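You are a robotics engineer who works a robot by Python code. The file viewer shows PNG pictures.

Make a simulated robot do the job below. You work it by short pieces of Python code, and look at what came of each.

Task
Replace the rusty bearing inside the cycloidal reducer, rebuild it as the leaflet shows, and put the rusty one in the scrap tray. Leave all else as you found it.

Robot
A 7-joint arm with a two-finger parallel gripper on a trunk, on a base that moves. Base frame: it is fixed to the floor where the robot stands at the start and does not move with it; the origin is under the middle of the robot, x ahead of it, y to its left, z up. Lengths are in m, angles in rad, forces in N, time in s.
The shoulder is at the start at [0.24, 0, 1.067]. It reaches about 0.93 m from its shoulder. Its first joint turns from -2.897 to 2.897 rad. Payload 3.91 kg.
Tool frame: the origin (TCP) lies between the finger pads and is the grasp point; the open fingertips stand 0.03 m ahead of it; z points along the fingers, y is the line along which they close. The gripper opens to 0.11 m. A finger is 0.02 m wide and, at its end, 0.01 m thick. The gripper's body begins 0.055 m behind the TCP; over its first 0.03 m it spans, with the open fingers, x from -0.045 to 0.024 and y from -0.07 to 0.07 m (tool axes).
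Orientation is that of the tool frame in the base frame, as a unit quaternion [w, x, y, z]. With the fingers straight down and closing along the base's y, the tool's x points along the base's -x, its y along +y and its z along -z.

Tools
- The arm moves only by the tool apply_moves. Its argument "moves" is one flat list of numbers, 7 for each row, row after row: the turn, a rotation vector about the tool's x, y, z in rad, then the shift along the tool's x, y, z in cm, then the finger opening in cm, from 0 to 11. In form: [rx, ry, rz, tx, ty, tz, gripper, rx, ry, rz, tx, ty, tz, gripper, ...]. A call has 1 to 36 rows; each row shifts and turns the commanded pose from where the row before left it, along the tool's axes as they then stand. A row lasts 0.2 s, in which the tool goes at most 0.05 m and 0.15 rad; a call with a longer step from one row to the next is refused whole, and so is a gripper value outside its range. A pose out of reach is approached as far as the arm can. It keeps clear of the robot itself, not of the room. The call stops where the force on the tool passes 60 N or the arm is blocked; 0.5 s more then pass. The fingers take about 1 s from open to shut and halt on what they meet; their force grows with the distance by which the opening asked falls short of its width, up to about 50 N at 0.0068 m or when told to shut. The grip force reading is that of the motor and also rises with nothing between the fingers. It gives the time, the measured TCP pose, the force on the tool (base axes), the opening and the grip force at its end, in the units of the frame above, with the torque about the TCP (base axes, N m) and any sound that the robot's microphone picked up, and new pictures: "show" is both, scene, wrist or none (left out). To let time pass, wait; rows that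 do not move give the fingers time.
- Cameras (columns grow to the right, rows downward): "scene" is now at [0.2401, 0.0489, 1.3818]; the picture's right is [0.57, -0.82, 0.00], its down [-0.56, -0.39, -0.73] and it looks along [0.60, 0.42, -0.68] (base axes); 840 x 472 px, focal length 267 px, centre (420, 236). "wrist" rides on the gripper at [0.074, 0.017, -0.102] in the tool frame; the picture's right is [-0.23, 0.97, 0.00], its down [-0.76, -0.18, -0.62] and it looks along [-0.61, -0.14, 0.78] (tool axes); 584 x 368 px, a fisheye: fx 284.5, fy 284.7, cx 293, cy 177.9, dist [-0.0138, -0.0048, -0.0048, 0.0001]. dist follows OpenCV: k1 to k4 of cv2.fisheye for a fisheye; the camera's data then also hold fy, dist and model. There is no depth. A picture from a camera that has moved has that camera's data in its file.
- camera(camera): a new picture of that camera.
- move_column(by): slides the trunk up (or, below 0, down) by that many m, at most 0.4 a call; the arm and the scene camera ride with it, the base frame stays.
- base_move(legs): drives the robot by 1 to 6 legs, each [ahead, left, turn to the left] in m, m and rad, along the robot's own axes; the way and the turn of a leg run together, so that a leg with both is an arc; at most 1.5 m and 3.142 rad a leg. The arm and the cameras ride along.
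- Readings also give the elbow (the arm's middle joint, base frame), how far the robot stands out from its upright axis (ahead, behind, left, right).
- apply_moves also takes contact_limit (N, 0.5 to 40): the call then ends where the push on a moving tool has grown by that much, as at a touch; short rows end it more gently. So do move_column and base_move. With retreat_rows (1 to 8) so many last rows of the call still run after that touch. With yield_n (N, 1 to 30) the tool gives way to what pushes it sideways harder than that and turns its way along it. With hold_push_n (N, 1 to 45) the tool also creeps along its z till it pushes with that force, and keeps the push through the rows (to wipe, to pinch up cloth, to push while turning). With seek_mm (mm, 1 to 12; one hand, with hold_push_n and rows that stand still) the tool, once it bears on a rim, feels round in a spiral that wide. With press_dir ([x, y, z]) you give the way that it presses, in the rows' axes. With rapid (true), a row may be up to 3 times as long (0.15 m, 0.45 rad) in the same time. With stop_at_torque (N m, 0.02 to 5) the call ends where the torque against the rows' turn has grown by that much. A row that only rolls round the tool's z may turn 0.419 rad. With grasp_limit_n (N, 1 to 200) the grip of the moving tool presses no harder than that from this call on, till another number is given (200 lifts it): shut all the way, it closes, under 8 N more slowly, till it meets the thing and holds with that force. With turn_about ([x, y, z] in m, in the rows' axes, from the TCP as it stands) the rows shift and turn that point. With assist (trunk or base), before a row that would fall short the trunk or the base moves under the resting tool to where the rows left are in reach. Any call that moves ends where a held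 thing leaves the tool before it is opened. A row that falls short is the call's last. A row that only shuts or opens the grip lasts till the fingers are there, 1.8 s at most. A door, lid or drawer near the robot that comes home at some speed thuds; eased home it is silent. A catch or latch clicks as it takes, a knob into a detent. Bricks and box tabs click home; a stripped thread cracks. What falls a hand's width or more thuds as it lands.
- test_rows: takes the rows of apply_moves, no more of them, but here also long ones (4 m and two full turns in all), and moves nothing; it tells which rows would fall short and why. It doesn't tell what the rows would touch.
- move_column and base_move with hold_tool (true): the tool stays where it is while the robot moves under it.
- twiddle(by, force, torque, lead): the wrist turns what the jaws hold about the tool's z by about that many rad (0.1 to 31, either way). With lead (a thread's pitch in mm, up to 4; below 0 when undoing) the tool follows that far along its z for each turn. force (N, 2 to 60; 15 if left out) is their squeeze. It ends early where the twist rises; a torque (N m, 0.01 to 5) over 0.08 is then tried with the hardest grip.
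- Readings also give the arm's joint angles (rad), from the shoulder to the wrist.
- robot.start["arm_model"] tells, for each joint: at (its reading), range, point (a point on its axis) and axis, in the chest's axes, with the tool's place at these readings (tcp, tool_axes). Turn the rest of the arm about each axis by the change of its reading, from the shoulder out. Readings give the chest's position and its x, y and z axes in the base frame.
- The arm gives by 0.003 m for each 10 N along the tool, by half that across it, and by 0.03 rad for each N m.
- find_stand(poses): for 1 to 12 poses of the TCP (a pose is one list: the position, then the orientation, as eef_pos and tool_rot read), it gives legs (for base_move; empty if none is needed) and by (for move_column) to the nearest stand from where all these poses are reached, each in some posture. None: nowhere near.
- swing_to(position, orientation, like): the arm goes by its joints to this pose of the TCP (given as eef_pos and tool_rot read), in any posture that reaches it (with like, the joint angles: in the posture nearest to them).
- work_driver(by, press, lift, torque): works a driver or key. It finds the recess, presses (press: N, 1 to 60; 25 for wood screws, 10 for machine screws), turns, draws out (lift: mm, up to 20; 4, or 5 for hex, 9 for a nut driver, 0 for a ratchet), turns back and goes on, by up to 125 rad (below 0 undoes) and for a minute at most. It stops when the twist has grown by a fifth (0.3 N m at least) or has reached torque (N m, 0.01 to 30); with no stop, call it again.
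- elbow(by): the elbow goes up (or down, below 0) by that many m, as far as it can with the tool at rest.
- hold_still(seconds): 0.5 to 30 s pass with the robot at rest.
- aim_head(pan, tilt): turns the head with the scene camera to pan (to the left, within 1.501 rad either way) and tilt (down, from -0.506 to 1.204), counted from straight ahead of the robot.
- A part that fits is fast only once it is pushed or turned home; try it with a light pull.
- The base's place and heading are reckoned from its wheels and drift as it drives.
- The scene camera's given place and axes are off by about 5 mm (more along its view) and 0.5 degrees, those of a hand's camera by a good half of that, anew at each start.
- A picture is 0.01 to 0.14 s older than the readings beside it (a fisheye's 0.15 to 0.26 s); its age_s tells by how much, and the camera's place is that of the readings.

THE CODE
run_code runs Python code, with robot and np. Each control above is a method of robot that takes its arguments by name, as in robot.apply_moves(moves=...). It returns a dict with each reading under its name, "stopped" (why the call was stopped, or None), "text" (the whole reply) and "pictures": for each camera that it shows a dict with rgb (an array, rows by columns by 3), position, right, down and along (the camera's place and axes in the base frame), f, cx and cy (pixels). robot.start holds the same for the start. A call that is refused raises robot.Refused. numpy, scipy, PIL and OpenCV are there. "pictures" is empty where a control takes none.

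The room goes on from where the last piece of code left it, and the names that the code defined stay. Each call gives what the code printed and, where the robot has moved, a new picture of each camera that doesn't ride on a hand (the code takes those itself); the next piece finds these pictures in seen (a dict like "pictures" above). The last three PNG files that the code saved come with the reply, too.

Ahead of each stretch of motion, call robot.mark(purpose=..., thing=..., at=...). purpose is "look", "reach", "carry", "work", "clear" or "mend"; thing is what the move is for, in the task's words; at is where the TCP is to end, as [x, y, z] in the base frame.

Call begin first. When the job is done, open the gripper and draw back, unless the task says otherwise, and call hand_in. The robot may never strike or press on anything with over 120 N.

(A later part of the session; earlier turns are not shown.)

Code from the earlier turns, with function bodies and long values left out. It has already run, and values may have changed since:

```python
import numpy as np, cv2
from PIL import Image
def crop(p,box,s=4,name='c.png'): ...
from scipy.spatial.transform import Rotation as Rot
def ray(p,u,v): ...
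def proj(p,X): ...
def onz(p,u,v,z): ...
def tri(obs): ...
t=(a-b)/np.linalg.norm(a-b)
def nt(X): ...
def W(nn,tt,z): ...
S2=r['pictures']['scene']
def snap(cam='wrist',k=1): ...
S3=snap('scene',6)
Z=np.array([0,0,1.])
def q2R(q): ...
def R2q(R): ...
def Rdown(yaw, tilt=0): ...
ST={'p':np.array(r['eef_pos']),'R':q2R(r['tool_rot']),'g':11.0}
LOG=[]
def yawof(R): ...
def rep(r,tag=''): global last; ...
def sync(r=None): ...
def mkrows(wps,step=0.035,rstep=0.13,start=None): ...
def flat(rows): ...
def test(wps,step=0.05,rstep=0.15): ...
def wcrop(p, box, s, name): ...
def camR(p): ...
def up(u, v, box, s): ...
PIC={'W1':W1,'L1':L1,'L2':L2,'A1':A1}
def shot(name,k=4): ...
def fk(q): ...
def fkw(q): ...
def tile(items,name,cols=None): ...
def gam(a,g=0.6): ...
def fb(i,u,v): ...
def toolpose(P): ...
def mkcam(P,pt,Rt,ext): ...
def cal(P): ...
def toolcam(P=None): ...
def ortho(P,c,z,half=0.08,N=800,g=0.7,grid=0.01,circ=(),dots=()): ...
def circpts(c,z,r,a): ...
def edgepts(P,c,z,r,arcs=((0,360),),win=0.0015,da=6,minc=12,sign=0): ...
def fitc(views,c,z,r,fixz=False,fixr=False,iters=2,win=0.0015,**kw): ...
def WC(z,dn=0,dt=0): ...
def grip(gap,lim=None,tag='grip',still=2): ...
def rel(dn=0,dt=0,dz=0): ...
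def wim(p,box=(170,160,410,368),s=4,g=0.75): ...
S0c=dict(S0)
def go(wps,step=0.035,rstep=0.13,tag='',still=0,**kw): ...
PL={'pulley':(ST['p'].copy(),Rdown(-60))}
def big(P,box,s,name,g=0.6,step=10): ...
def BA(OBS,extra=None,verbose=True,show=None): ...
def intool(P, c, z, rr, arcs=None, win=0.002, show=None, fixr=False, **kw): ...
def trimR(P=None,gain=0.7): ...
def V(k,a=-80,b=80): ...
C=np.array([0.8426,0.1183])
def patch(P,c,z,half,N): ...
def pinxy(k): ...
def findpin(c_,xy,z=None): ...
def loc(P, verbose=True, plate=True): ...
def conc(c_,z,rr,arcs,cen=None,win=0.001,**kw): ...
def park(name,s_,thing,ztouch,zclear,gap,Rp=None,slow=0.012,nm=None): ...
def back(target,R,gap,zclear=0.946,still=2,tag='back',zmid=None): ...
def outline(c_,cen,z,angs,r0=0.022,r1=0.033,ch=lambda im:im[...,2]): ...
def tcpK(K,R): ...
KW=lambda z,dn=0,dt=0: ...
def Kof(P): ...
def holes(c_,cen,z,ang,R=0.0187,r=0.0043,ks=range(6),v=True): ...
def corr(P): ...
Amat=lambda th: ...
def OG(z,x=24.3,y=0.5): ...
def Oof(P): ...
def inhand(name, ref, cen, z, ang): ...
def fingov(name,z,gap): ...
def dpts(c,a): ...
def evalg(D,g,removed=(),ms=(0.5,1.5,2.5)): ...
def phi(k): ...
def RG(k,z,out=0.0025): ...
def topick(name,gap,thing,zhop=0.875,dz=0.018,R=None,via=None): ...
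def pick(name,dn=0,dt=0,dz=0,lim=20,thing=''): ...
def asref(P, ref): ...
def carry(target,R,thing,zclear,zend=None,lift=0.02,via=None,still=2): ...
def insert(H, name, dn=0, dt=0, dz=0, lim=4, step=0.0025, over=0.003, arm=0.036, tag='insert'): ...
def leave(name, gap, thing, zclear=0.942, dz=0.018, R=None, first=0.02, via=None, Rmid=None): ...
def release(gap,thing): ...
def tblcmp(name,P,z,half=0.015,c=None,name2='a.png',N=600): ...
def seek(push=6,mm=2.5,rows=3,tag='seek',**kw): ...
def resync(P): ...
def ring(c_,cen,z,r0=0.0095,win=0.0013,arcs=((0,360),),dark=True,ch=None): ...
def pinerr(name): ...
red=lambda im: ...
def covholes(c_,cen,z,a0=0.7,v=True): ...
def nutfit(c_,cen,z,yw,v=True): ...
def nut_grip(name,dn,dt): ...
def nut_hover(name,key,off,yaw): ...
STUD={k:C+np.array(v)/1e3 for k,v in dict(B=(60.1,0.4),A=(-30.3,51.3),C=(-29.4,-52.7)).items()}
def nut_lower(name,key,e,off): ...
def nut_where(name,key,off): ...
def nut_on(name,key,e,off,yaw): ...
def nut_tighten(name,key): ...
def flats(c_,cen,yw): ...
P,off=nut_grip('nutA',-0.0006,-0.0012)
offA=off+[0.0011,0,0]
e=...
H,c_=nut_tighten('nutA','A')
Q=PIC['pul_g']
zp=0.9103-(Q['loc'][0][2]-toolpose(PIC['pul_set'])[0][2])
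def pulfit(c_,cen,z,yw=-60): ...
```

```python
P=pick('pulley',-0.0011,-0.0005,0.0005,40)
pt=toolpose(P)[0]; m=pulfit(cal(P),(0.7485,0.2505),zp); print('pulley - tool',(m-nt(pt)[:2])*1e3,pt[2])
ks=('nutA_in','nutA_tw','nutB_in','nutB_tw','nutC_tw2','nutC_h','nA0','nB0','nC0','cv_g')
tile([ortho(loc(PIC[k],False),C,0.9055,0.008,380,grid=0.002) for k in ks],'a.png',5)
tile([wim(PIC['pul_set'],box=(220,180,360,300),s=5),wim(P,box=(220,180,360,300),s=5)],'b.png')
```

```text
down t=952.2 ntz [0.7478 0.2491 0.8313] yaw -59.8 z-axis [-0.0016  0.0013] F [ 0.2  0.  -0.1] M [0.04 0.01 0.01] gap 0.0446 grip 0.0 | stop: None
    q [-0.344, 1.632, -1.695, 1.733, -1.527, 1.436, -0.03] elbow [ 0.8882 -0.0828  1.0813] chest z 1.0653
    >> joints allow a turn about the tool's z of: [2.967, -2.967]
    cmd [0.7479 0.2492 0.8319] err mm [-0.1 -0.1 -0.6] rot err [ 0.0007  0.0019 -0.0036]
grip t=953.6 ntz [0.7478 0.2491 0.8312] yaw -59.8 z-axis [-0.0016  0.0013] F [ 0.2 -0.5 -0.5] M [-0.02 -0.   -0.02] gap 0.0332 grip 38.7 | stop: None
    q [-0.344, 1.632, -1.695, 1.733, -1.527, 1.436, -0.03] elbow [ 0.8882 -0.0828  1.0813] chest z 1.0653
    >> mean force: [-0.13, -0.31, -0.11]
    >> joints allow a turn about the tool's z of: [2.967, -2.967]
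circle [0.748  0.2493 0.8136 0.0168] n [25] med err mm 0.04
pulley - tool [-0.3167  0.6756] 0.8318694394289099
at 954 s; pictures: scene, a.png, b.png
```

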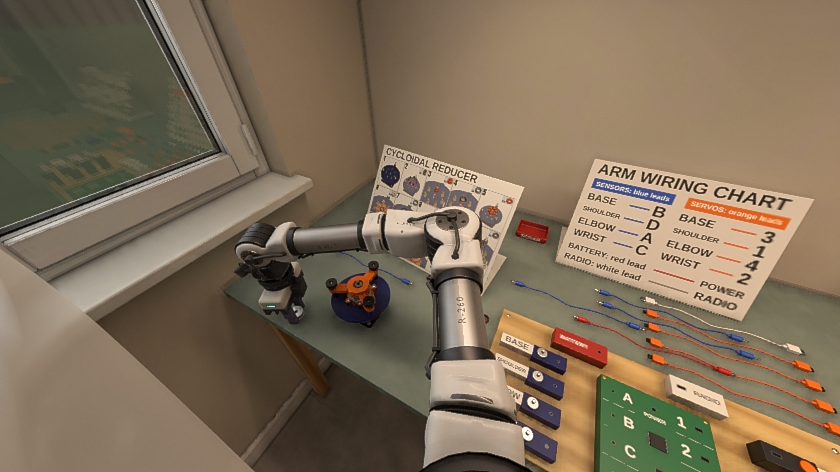

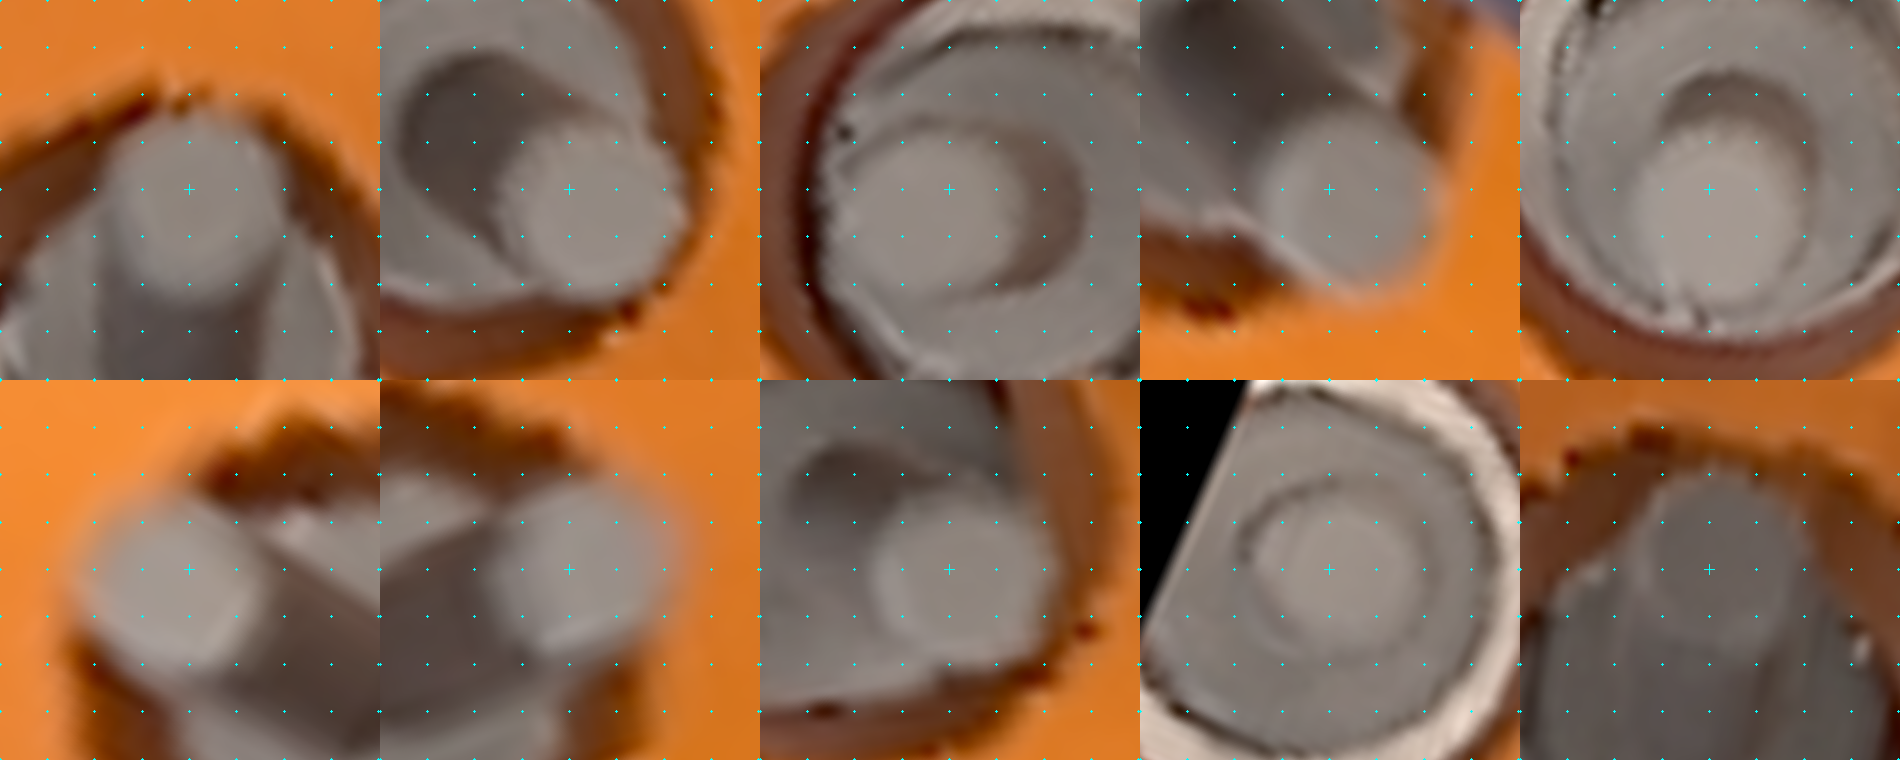

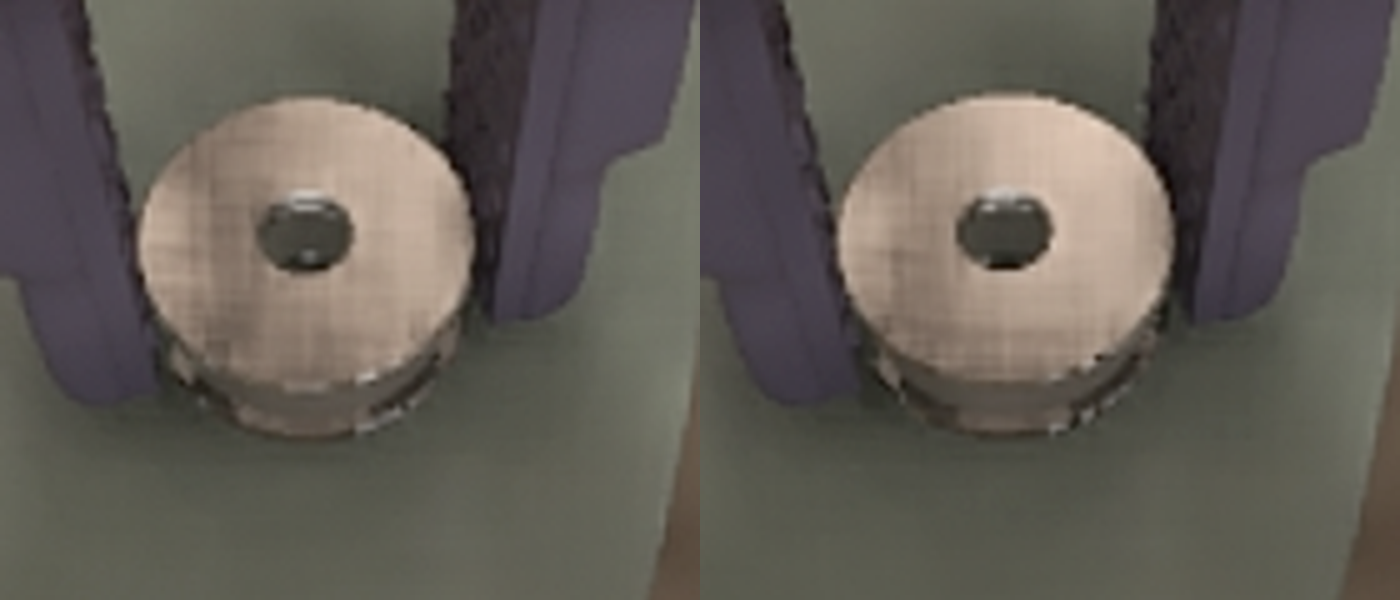

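```python
RP=PL['pulley'][1]; TP=C+np.array([-0.0006,-0.0008])
r=carry(W(*TP,0.9415),RP,'pulley',0.956,zend=0.9286)
H=shot('pulley_h',8); c_=loc(H); print('tool - target mm',(nt(H['loc'][0])[:2]-TP)*1e3)
wim(H).save('a.png')
```

```text
carry t=956.7 ntz [0.8423 0.1194 0.9395] yaw -59.8 z-axis [-0.0016  0.0013] F [ 0.5  0.3 -0.4] M [-0.03 -0.02  0.  ] gap 0.0332 grip 38.8 | stop: None
    q [0.101, 1.758, -1.484, 1.967, -1.363, 1.576, -0.225] elbow [ 0.9171 -0.2325  1.1343] chest z 1.0653
    >> mean force: [0.19, -0.01, -0.48]
    >> joints allow a turn about the tool's z of: [3.316, -2.793]
    cmd [0.842  0.1175 0.9415] err mm [ 0.3  1.9 -2. ] rot err [ 0.0007  0.0019 -0.0036]
Traceback (most recent call last):
  File "code148", line 3, in <module>
    H=shot('pulley_h',8); c_=loc(H); print('tool - target mm',(nt(H['loc'][0])[:2]-TP)*1e3)
                             ~~~^^^
  File "code42", line 9, in loc
    f=findpin(c_,pinxy(i))
                 ~~~~~^^^
  File "code41", line 8, in pinxy
    def pinxy(k): return C+RP*np.array([np.cos(TH0+k*2*np.pi/7),np.sin(TH0+k*2*np.pi/7)])
                           ~~^~~~~~~~~~~~~~~~~~~~~~~~~~~~~~~~~~~~~~~~~~~~~~~~~~~~~~~~~~~~
ValueError: operands could not be broadcast together with shapes (3,3) (2,)
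at 957 s; pictures: scene
```

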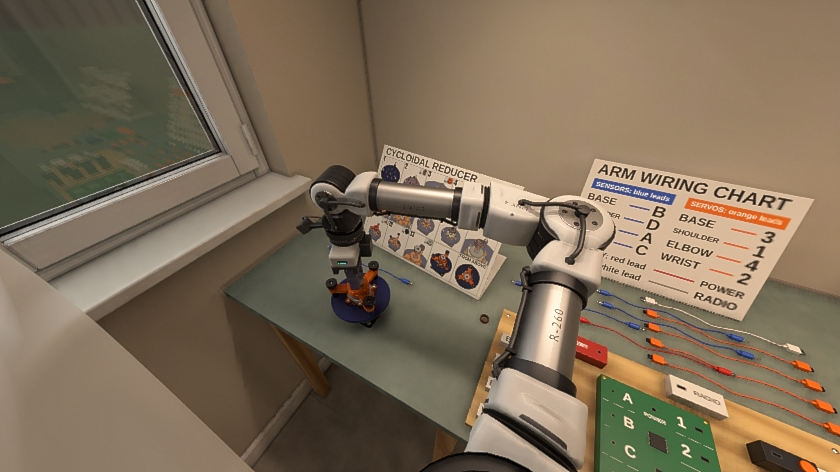

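```python
RPUL=PL['pulley'][1]; RP=0.034
old=PIC['flange_h']['loc'][0].copy(); loc(PIC['flange_h']); print((PIC['flange_h']['loc'][0]-old)*1e3)
c_=loc(H); print('tool - target mm',(nt(H['loc'][0])[:2]-TP)*1e3)
wim(H).save('a.png')
```

```text
loc: pins 5 edge 35 shift mm [ 0.13 -0.19 -0.14] rot [ 0.9 -0.6  0.7] tool-C mm [ 0.83 -1.68] z 0.9250 yaw 1.07 tilt [2.4 3.1] cost 5.2
[0. 0. 0.]
loc: pins 2 edge 35 shift mm [-0.71 -0.59  0.09] rot [-0.2  0.2  0.2] tool-C mm [-0.99 -0.84] z 0.9399 yaw -59.80 tilt [-1.5  0.1] cost 1.0
tool - target mm [-0.3872 -0.0443]
at 957 s; pictures: a.png
```

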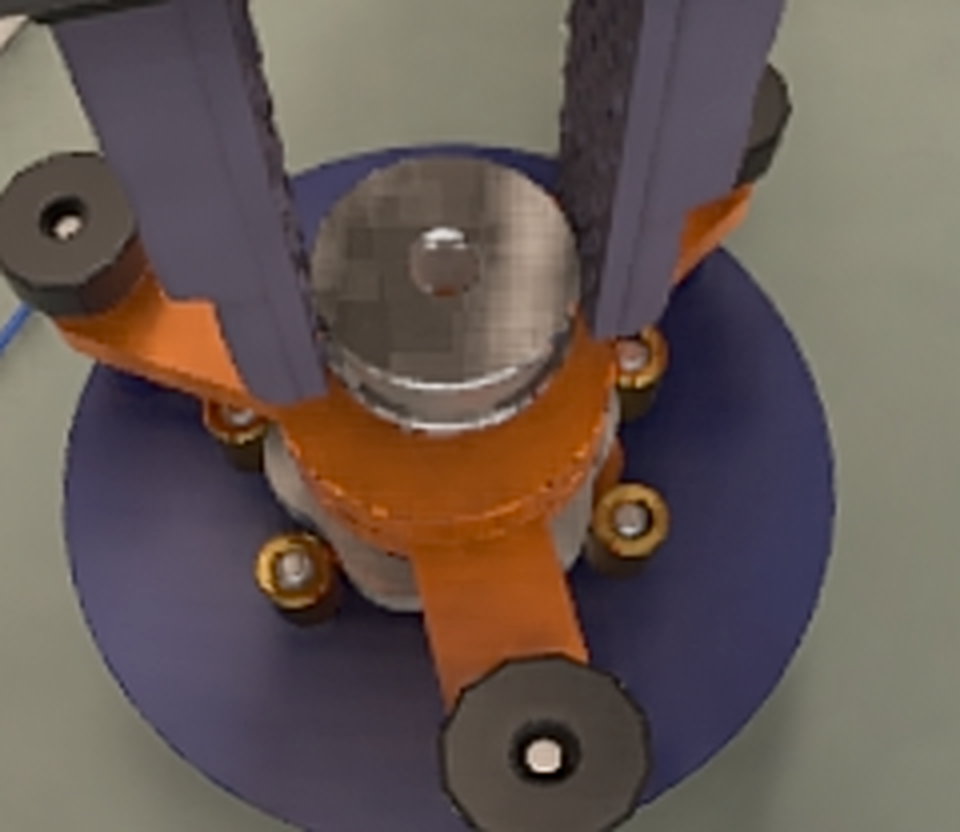

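```python
r=go([(rel(0.0002,0,-0.015),None,None,0.0017)],tag='insert',contact_limit=4)
H=shot('pulley_in',8); c_=loc(H); print('tool - target mm',(nt(H['loc'][0])[:2]-TP)*1e3,'above seat',(H['loc'][0][2]-0.9286)*1e3)
tile([wim(PIC['pul_g'],box=(180,160,400,340),s=3.5),wim(H,box=(180,160,400,340),s=3.5)],'b.png')
```

```text
insert t=958.1 ntz [0.8412 0.1192 0.9381] yaw -59.8 z-axis [-0.0016  0.0013] F [ 0.8  0.9 -0.7] M [0.01 0.02 0.  ] gap 0.0332 grip 38.7 | stop: stopped in row 4: the force on the tool changed by as much as was asked; the commanded pose now lies on the row's line, as far along as the tool got
    q [0.101, 1.756, -1.487, 1.965, -1.365, 1.574, -0.227] elbow [ 0.9166 -0.2363  1.1323] chest z 1.0653
    >> joints allow a turn about the tool's z of: [3.316, -2.793]
    >> stopped in row 4: the force on the tool changed by as much as was asked; the commanded pose now lies on the row's line, as far along as the tool got
    cmd [0.842  0.1175 0.9381] err mm [-0.9  1.7 -0. ] rot err [ 0.0007  0.0019 -0.0036]
loc: pins 2 edge 35 shift mm [-0.06 -0.56 -0.24] rot [ 0.2 -0.2 -0.4] tool-C mm [-0.56 -0.41] z 0.9381 yaw -59.86 tilt [-1.6  0.8] cost 2.0
tool - target mm [0.0359 0.3924] above seat 9.540260734425821
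at 958 s; pictures: scene, b.png
```

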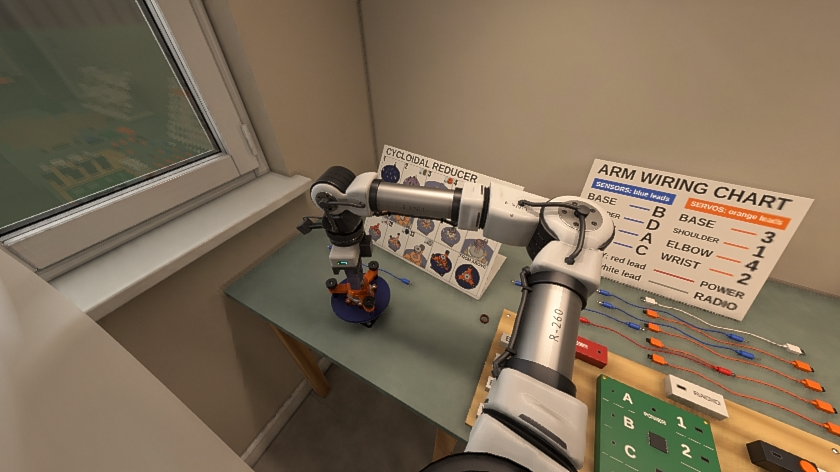

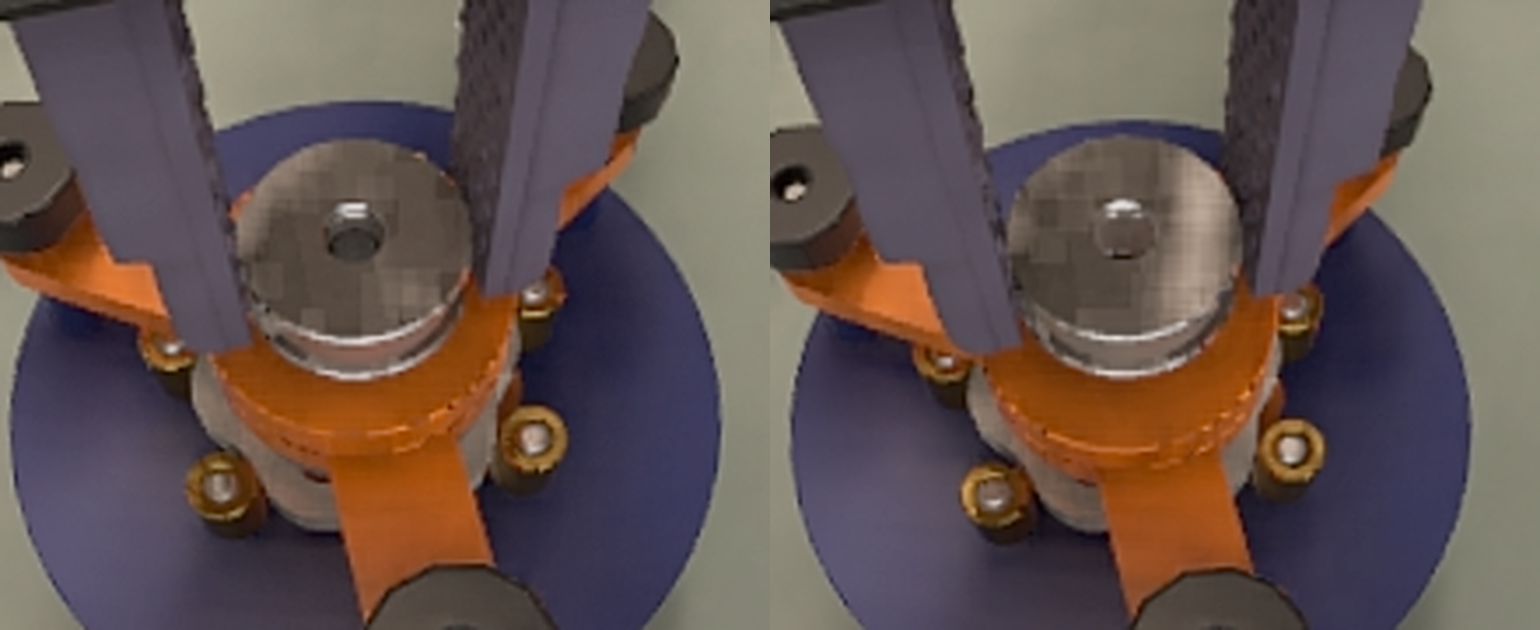

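```python
robot.mark(purpose='work',thing='pulley',at=W(*TP,0.9286).tolist())
r=seek(20,2.0); H=shot('pulley_in2',8); c_=loc(H); resync(H); print('tool - target mm',(nt(H['loc'][0])[:2]-TP)*1e3,'above seat',(H['loc'][0][2]-0.9286)*1e3)
tile([wim(PIC['pul_g'],box=(180,160,400,340),s=3.5),wim(H,box=(180,160,400,340),s=3.5)],'a.png')
```

```text
seek t=960.7 ntz [0.8429 0.1186 0.9278] yaw -59.9 z-axis [0.0056 0.0006] F [0.3 1.  2.2] M [ 0.01 -0.01  0.01] gap 0.0332 grip 38.2 | stop: stopped in row 3: it sank and bears again, or is held from two sides; the commanded pose is now the measured one
    q [0.099, 1.747, -1.508, 1.972, -1.388, 1.56, -0.222] elbow [ 0.9176 -0.2354  1.1288] chest z 1.0651
    >> mean force: [0.76, -0.59, 6.02]
    >> joints allow a turn about the tool's z of: [3.316, -2.793]
    >> the tool went since the first touch: [0.0005, 0.0003, -0.001]
    >> heard: snap
    >> stopped in row 3: it sank and bears again, or is held from two sides; the commanded pose is now the measured one
loc: pins 2 edge 34 shift mm [ 0.04 -0.51 -0.35] rot [-0.  -0.4  0.1] tool-C mm [ 0.44 -0.34] z 0.9280 yaw -59.93 tilt [5.4 1.1] cost 1.4
tool - target mm [1.0387 0.4611] above seat -0.6133791928235599
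at 961 s; pictures: scene, a.png
```

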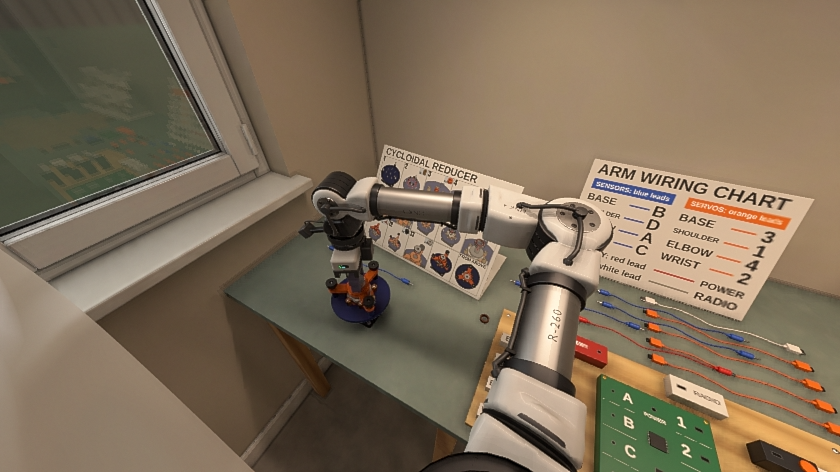

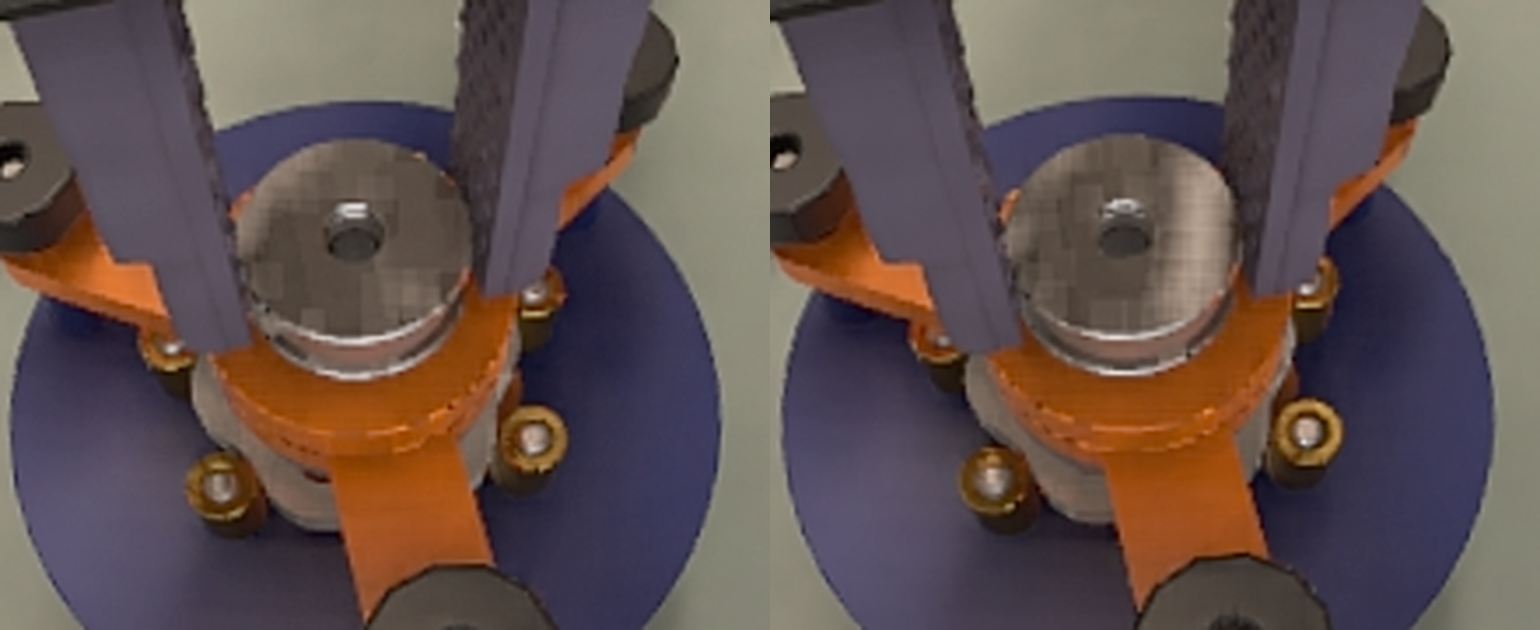

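```python
robot.mark(purpose='work',thing='pulley',at=W(*TP,0.930).tolist())
r=go([(rel(0,0,0.0036),None,None,0.0006)],tag='pull',contact_limit=5,still=2)
H=shot('pulley_pull',8); c_=loc(H); print('above seat',(H['loc'][0][2]-0.9286)*1e3)
```

```text
pull t=962.5 ntz [0.842  0.1188 0.9285] yaw -59.9 z-axis [0.0028 0.0003] F [-0.3  0.4 -1.1] M [0.   0.   0.01] gap 0.0332 grip 38.0 | stop: stopped in row 7: the force on the tool changed by as much as was asked; the commanded pose now lies on the row's line, as far along as the tool got
    q [0.098, 1.749, -1.506, 1.97, -1.386, 1.562, -0.222] elbow [ 0.9192 -0.2332  1.1322] chest z 1.0654
    >> joints allow a turn about the tool's z of: [3.316, -2.793]
    >> stopped in row 7: the force on the tool changed by as much as was asked; the commanded pose now lies on the row's line, as far along as the tool got
    cmd [0.843  0.1185 0.9285] err mm [-1.   0.3  0. ] rot err [ 0.0024  0.0004 -0.0005]
loc: pins 2 edge 34 shift mm [ 0.79  0.45 -0.12] rot [ 0.  -0.7  0.2] tool-C mm [0.18 0.33] z 0.9288 yaw -59.88 tilt [ 3.9 -0.2] cost 2.4
above seat 0.22242001488181895
at 963 s; pictures: scene
```

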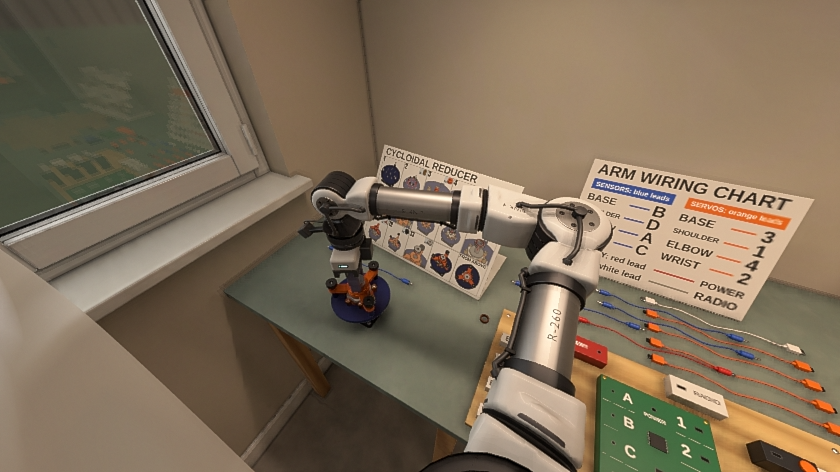

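```python
S=snap('scene',10); print(S['position'],nt(S['position']))
uv=proj(S,W(1.34,-0.2,0.81))[0]; u0,v0=int(uv[0]),int(uv[1])
im=Image.fromarray(gam(S['rgb'],0.8)).crop((u0-60,v0-60,u0+60,v0+60)).resize((840,840),Image.BICUBIC)
tile([im,ortho(S,(1.34,-0.2),0.82,0.12,840,grid=0.02)],'a.png'); print(u0,v0)
vis=[]
for k,Pk in PIC.items():
    try:
        c2=cal(Pk); X=W(1.34,-0.2,0.81); u=proj(c2,X)[0]
        if 5<u[0]<579 and 5<u[1]<363 and (X-c2['position'])@c2['along']>0:
            px=Pk['rgb'][int(u[1])-1:int(u[1])+2,int(u[0])-1:int(u[0])+2].reshape(-1,3).mean(0)
            if px[0]>1.8*px[1]: vis.append((k,u.round(),px.round()))
    except Exception as e: pass
print(vis)
```

```text
[ 0.5993 -0.0112  1.3822] [ 0.5675 -0.1929  1.3822]
533 231
[]
at 963 s; pictures: a.png
```

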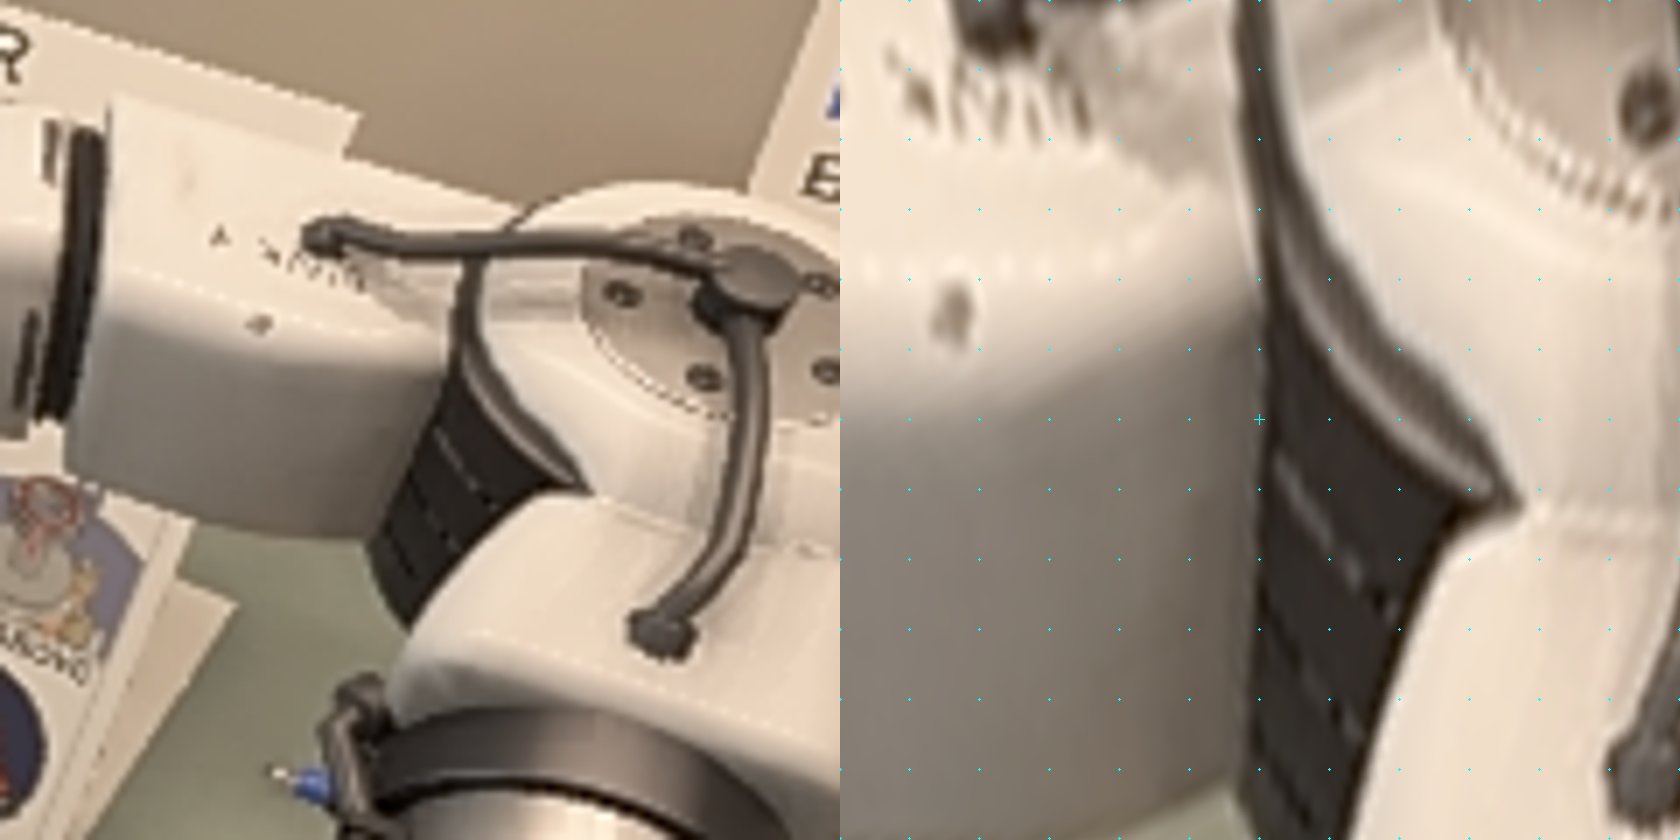

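```python
am=robot.start['arm_model']; print(am if len(str(am))<2500 else str(am)[:2500])
def lean(yaw,tilt):
    # closing direction by yaw, then the whole hand leaned so that the fingers point toward +n
    return Rot.from_rotvec(-t*np.radians(tilt)).as_matrix()@Rdown(yaw)
print(np.allclose(lean(0,20),Rdown(0,20)))
for yaw in (0,-90):
  for tl in (0,10,15,20,25,30):
    R=lean(yaw,tl)
    wps=[(rel(0,0,0.03),None),(W(0.955,-0.157,0.95),R),(W(1.1,-0.23,0.93),None),(W(1.33,-0.195,0.88),None),(W(1.33,-0.195,0.835),None)]
    rows,end=mkrows(wps,0.1,0.4); print(yaw,tl,robot.test_rows(moves=flat(rows))['text'][:330].replace('\n',' | '))
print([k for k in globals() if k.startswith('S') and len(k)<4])
```

```text
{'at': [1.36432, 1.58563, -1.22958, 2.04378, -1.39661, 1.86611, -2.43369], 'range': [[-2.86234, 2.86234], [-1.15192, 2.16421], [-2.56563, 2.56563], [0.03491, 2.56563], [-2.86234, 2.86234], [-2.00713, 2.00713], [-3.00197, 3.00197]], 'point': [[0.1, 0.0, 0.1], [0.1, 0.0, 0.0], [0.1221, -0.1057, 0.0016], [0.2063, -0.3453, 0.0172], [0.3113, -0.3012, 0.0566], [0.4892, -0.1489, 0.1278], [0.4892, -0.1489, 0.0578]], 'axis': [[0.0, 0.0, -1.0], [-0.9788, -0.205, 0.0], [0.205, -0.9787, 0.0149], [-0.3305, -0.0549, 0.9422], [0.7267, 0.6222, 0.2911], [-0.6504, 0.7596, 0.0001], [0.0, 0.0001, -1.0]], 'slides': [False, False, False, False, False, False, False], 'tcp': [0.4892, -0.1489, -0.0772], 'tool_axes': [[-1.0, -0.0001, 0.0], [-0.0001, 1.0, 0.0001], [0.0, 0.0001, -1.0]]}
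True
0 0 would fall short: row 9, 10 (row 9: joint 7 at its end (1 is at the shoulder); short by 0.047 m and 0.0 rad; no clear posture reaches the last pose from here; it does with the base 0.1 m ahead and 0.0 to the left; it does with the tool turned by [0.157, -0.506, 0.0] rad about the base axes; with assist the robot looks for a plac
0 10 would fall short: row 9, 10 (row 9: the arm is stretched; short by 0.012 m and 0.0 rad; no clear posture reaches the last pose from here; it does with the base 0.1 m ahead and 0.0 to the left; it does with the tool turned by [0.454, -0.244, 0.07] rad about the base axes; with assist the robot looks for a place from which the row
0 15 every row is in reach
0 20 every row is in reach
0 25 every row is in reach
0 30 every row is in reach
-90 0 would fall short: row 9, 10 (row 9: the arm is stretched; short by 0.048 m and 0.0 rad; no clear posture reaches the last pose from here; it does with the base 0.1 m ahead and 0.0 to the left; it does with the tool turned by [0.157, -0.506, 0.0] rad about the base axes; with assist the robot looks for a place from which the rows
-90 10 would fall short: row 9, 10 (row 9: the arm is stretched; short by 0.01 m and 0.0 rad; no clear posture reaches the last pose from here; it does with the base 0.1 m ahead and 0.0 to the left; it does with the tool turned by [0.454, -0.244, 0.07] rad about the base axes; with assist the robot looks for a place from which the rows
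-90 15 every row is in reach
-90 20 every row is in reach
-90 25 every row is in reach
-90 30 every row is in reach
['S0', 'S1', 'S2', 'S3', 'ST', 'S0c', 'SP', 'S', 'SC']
at 963 s; pictures: scene
```

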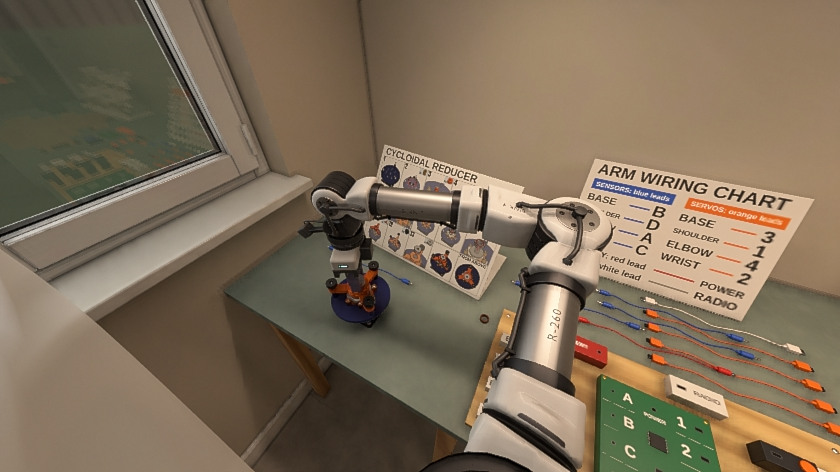

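```python
ims=[]
for nm in ('S0','S1','S2','S3','S0c'):
    Sx=globals()[nm]
    try:
        print(nm,nt(Sx['position']),Sx['rgb'].shape); uv=proj(Sx,W(1.34,-0.2,0.81))[0]; u0,v0=int(uv[0]),int(uv[1])
        ims.append(Image.fromarray(gam(Sx['rgb'],0.8)).crop((u0-60,v0-60,u0+60,v0+60)).resize((600,600),Image.BICUBIC))
    except Exception as e: print(nm,e)
tile(ims,'b.png',3)
```

```text
S0 [ 0.2436 -0.0264  1.3818] (472, 840, 3)
S1 [ 0.227  -0.1132  1.3907] (472, 840, 3)
S2 [ 0.5707 -0.2731  1.3908] (472, 840, 3)
S3 [ 0.5674 -0.193   1.3846] (472, 840, 3)
S0c [ 0.2516 -0.0104  1.3818] (472, 840, 3)
at 963 s; pictures: b.png
```

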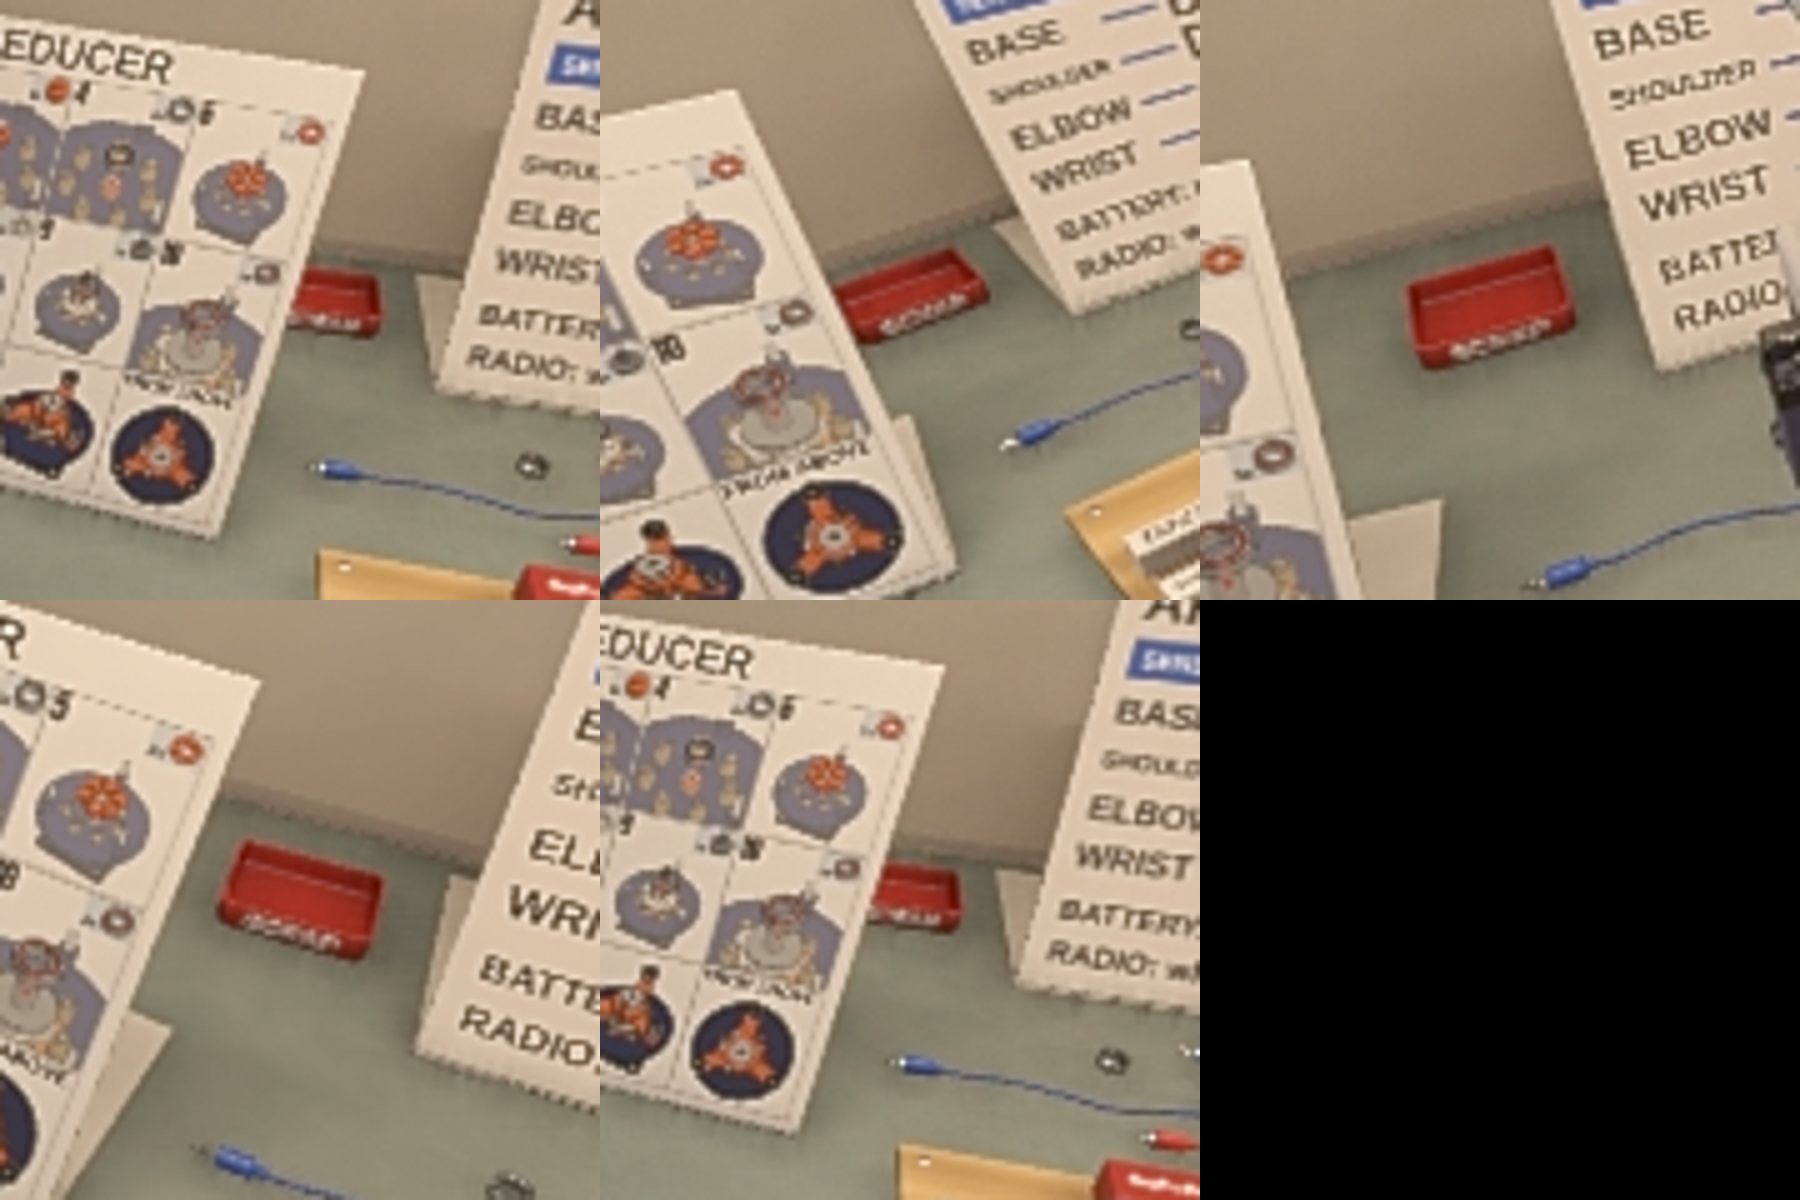

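```python
def px(Sx,a,b):
    uv=proj(Sx,W(1.34,-0.2,0.81))[0]; return int(uv[0])-60+a/5-0.5,int(uv[1])-60+b/5-0.5
for nm,Sx,pts in (('S3',S3,dict(BL=(243,242,.82),BR=(384,277,.82),FR=(372,335,.82),FL=(219,298,.82),FRb=(362,362,.80),FLb=(222,325,.80),chartBL=(415,452,.80),chartfoot=(450,277,.80),leaffoot=(172,428,.80),wall=(330,235,.80))),
                  ('S2',S2,dict(BL=(205,283,.82),BR=(355,246,.82),FR=(377,302,.82),FL=(222,345,.82),FRb=(374,327,.80),FLb=(228,369,.80),chartBL=(458,370,.80),leaffoot=(243,499,.80)))):
    print(nm,{k:nt(onz(Sx,*px(Sx,a,b),z))[:2].round(3).tolist() for k,(a,b,z) in pts.items()})
def tri(obs):
    A=np.zeros((3,3));b=np.zeros(3)
    for Sx,uv in obs:
        o,d=ray(Sx,*uv); d=d/np.linalg.norm(d); M=np.eye(3)-np.outer(d,d); A+=M;b+=M@o
    return nt(np.linalg.solve(A,b))
print('leaflet corner',tri([(S3,px(S3,260,82)),(S2,px(S2,50,160)),(S0c,px(S0c,345,66))]))
for P_ in ('sp0','spare_pk1'):
    im=Image.fromarray(gam(PIC[P_]['rgb'][::-1,::-1],0.8)); im.resize((im.width*2,im.height*2),Image.LANCZOS).save('a.png' if P_=='sp0' else 'c.png')
```

```text
S3 {'BL': [1.373, -0.148], 'BR': [1.379, -0.24], 'FR': [1.315, -0.242], 'FL': [1.305, -0.148], 'FRb': [1.311, -0.243], 'FLb': [1.304, -0.155], 'chartBL': [1.243, -0.284], 'chartfoot': [1.43, -0.282], 'leaffoot': [1.193, -0.151], 'wall': [1.44, -0.2]}
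S2 {'BL': [1.381, -0.145], 'BR': [1.379, -0.239], 'FR': [1.312, -0.244], 'FL': [1.311, -0.151], 'FRb': [1.313, -0.238], 'FLb': [1.312, -0.149], 'chartBL': [1.247, -0.28], 'leaffoot': [1.194, -0.149]}
leaflet corner [ 1.1498 -0.1445  1.0667]
at 963 s; pictures: a.png, c.png
```

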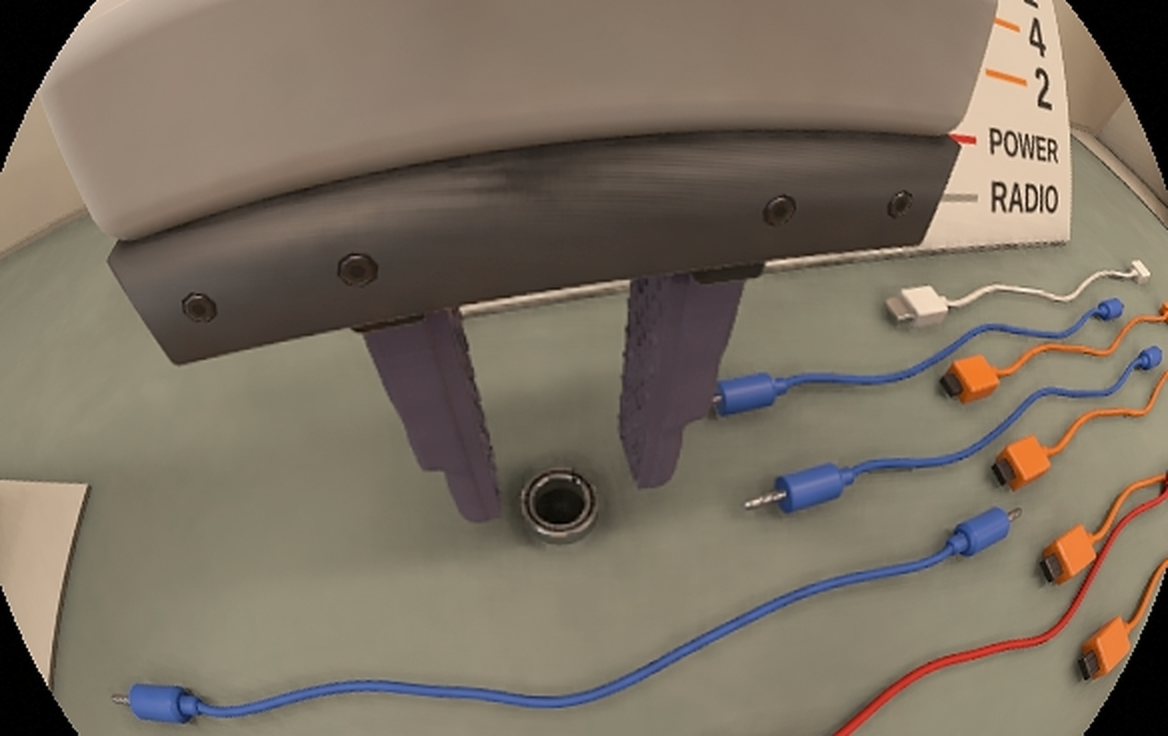

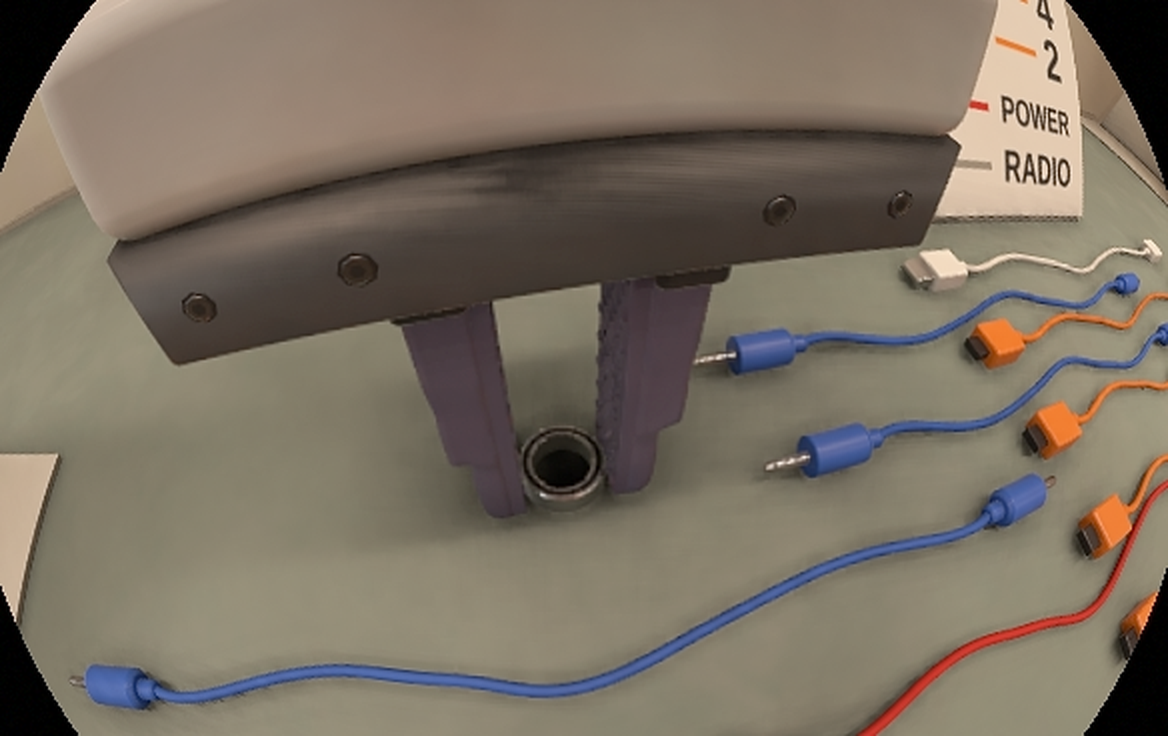

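```python
Q=PIC['rusty_rel']; xr_=fitc([(cal(Q),((-70,70),))],(0.955,-0.157),0.8075,0.011,fixz=True,fixr=True,win=0.003,iters=3); print(nt(toolpose(Q)[0]))
RT=Rdown(0,22); KB=np.array([0.01,0,0.03])
pR=W(xr_[0]-0.004,xr_[1],0.8018)-RT@KB; print(nt(pR)); PL['rusty2']=(pR,RT)
p0=nt(ST['p'])
wps=[(W(*p0[:2],p0[2]+0.018),None,None,0.011),(W(p0[0]+0.003,p0[1]-0.008,0.958),None),(W(0.87,0.03,0.957),Rdown(-38,6),3.4),(W(0.925,-0.125,0.915),Rdown(-5,20)),(pR+Z*0.04,RT),(pR+Z*0.016,None,None,0.013)]
test(wps)
release(4.3,'pulley'); P=shot('pulley_done',8); c_=loc(P); m=pulfit(c_,C,0.9103); m0=pulfit(loc(PIC['A3']),C,0.9103); print('pulley now / start',(m-C)*1e3,(m0-C)*1e3)
robot.mark(purpose='reach',thing='rusty bearing',at=pR.tolist())
r=go(wps,tag='to rusty',rstep=0.14,still=2)
P2=shot('rusty_pk0',6); pt,Rt=toolpose(P2); kk=nt(pt+Rt@KB)
x=fitc([(cal(P2),((-70,70),))],xr_[:2],0.8075,0.011,fixz=True,fixr=True,win=0.003,iters=3); print('corner',kk,'bearing - corner',(x[:2]-kk[:2])*1e3)
tile([wim(PIC['A3'],s=3),wim(P,s=3)],'a.png'); tile([wim(P2,s=3),ortho(cal(P2),x[:2],0.8075,0.02,624,grid=0.004,circ=[(x[0],x[1],0.011)])],'b.png')
```

```text
circle [ 0.9579 -0.1571  0.8075  0.011 ] n [22] med err mm 0.07
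[ 0.9567 -0.1573  0.8317]
[ 0.9519 -0.1571  0.8334]
15 every row is in reach
open t=963.3 ntz [0.8419 0.1188 0.9285] yaw -59.9 z-axis [0.0028 0.0003] F [0.4 1.  0.5] M [ 0.01 -0.03 -0.01] gap 0.043 grip 0.1 | stop: None
    q [0.098, 1.749, -1.506, 1.97, -1.386, 1.562, -0.222] elbow [ 0.9192 -0.2332  1.1322] chest z 1.0654
    >> mean force: [0.16, -0.17, -0.7]
    >> joints allow a turn about the tool's z of: [3.316, -2.793]
loc: pins 2 edge 39 shift mm [ 0.74  0.48 -0.08] rot [ 0.1 -0.8  0. ] tool-C mm [0.08 0.39] z 0.9289 yaw -59.89 tilt [3.9 0. ] cost 1.7
circle [0.8424 0.1193 0.9103 0.0168] n [25] med err mm 0.09
loc: pins 2 edge 40 shift mm [-0.39  0.23  0.46] rot [-0.2 -0.5  0.8] tool-C mm [ 0.09 -1.5 ] z 0.9291 yaw -59.94 tilt [3.4 2.3] cost 1.9
circle [0.8427 0.1178 0.9103 0.0168] n [25] med err mm 0.10
pulley now / start [-0.1766  0.9945] [ 0.1367 -0.4559]
to rusty t=966.8 ntz [ 0.9519 -0.1573  0.8509] yaw 0.0 z-axis [0.3741 0.0033] F [-0.8  0.7 -0.3] M [0.01 0.02 0.02] gap 0.034 grip 0.0 | stop: None
    q [0.955, 1.625, -1.679, 2.409, -2.0, 1.419, -1.639] elbow [ 0.7972 -0.5082  1.081 ] chest z 1.068
    >> mean force: [-0.04, 0.33, -0.04]
    >> joints allow a turn about the tool's z of: [4.887, -1.571]
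    cmd [ 0.9519 -0.1571  0.8494] err mm [ 0.  -0.2  1.5] rot err [-0.0033  0.0006  0.0007]
circle [ 0.9581 -0.158   0.8075  0.011 ] n [24] med err mm 0.08
corner [ 0.9542 -0.1577  0.8198] bearing - corner [ 3.8996 -0.2131]
at 967 s; pictures: scene, a.png, b.png
```

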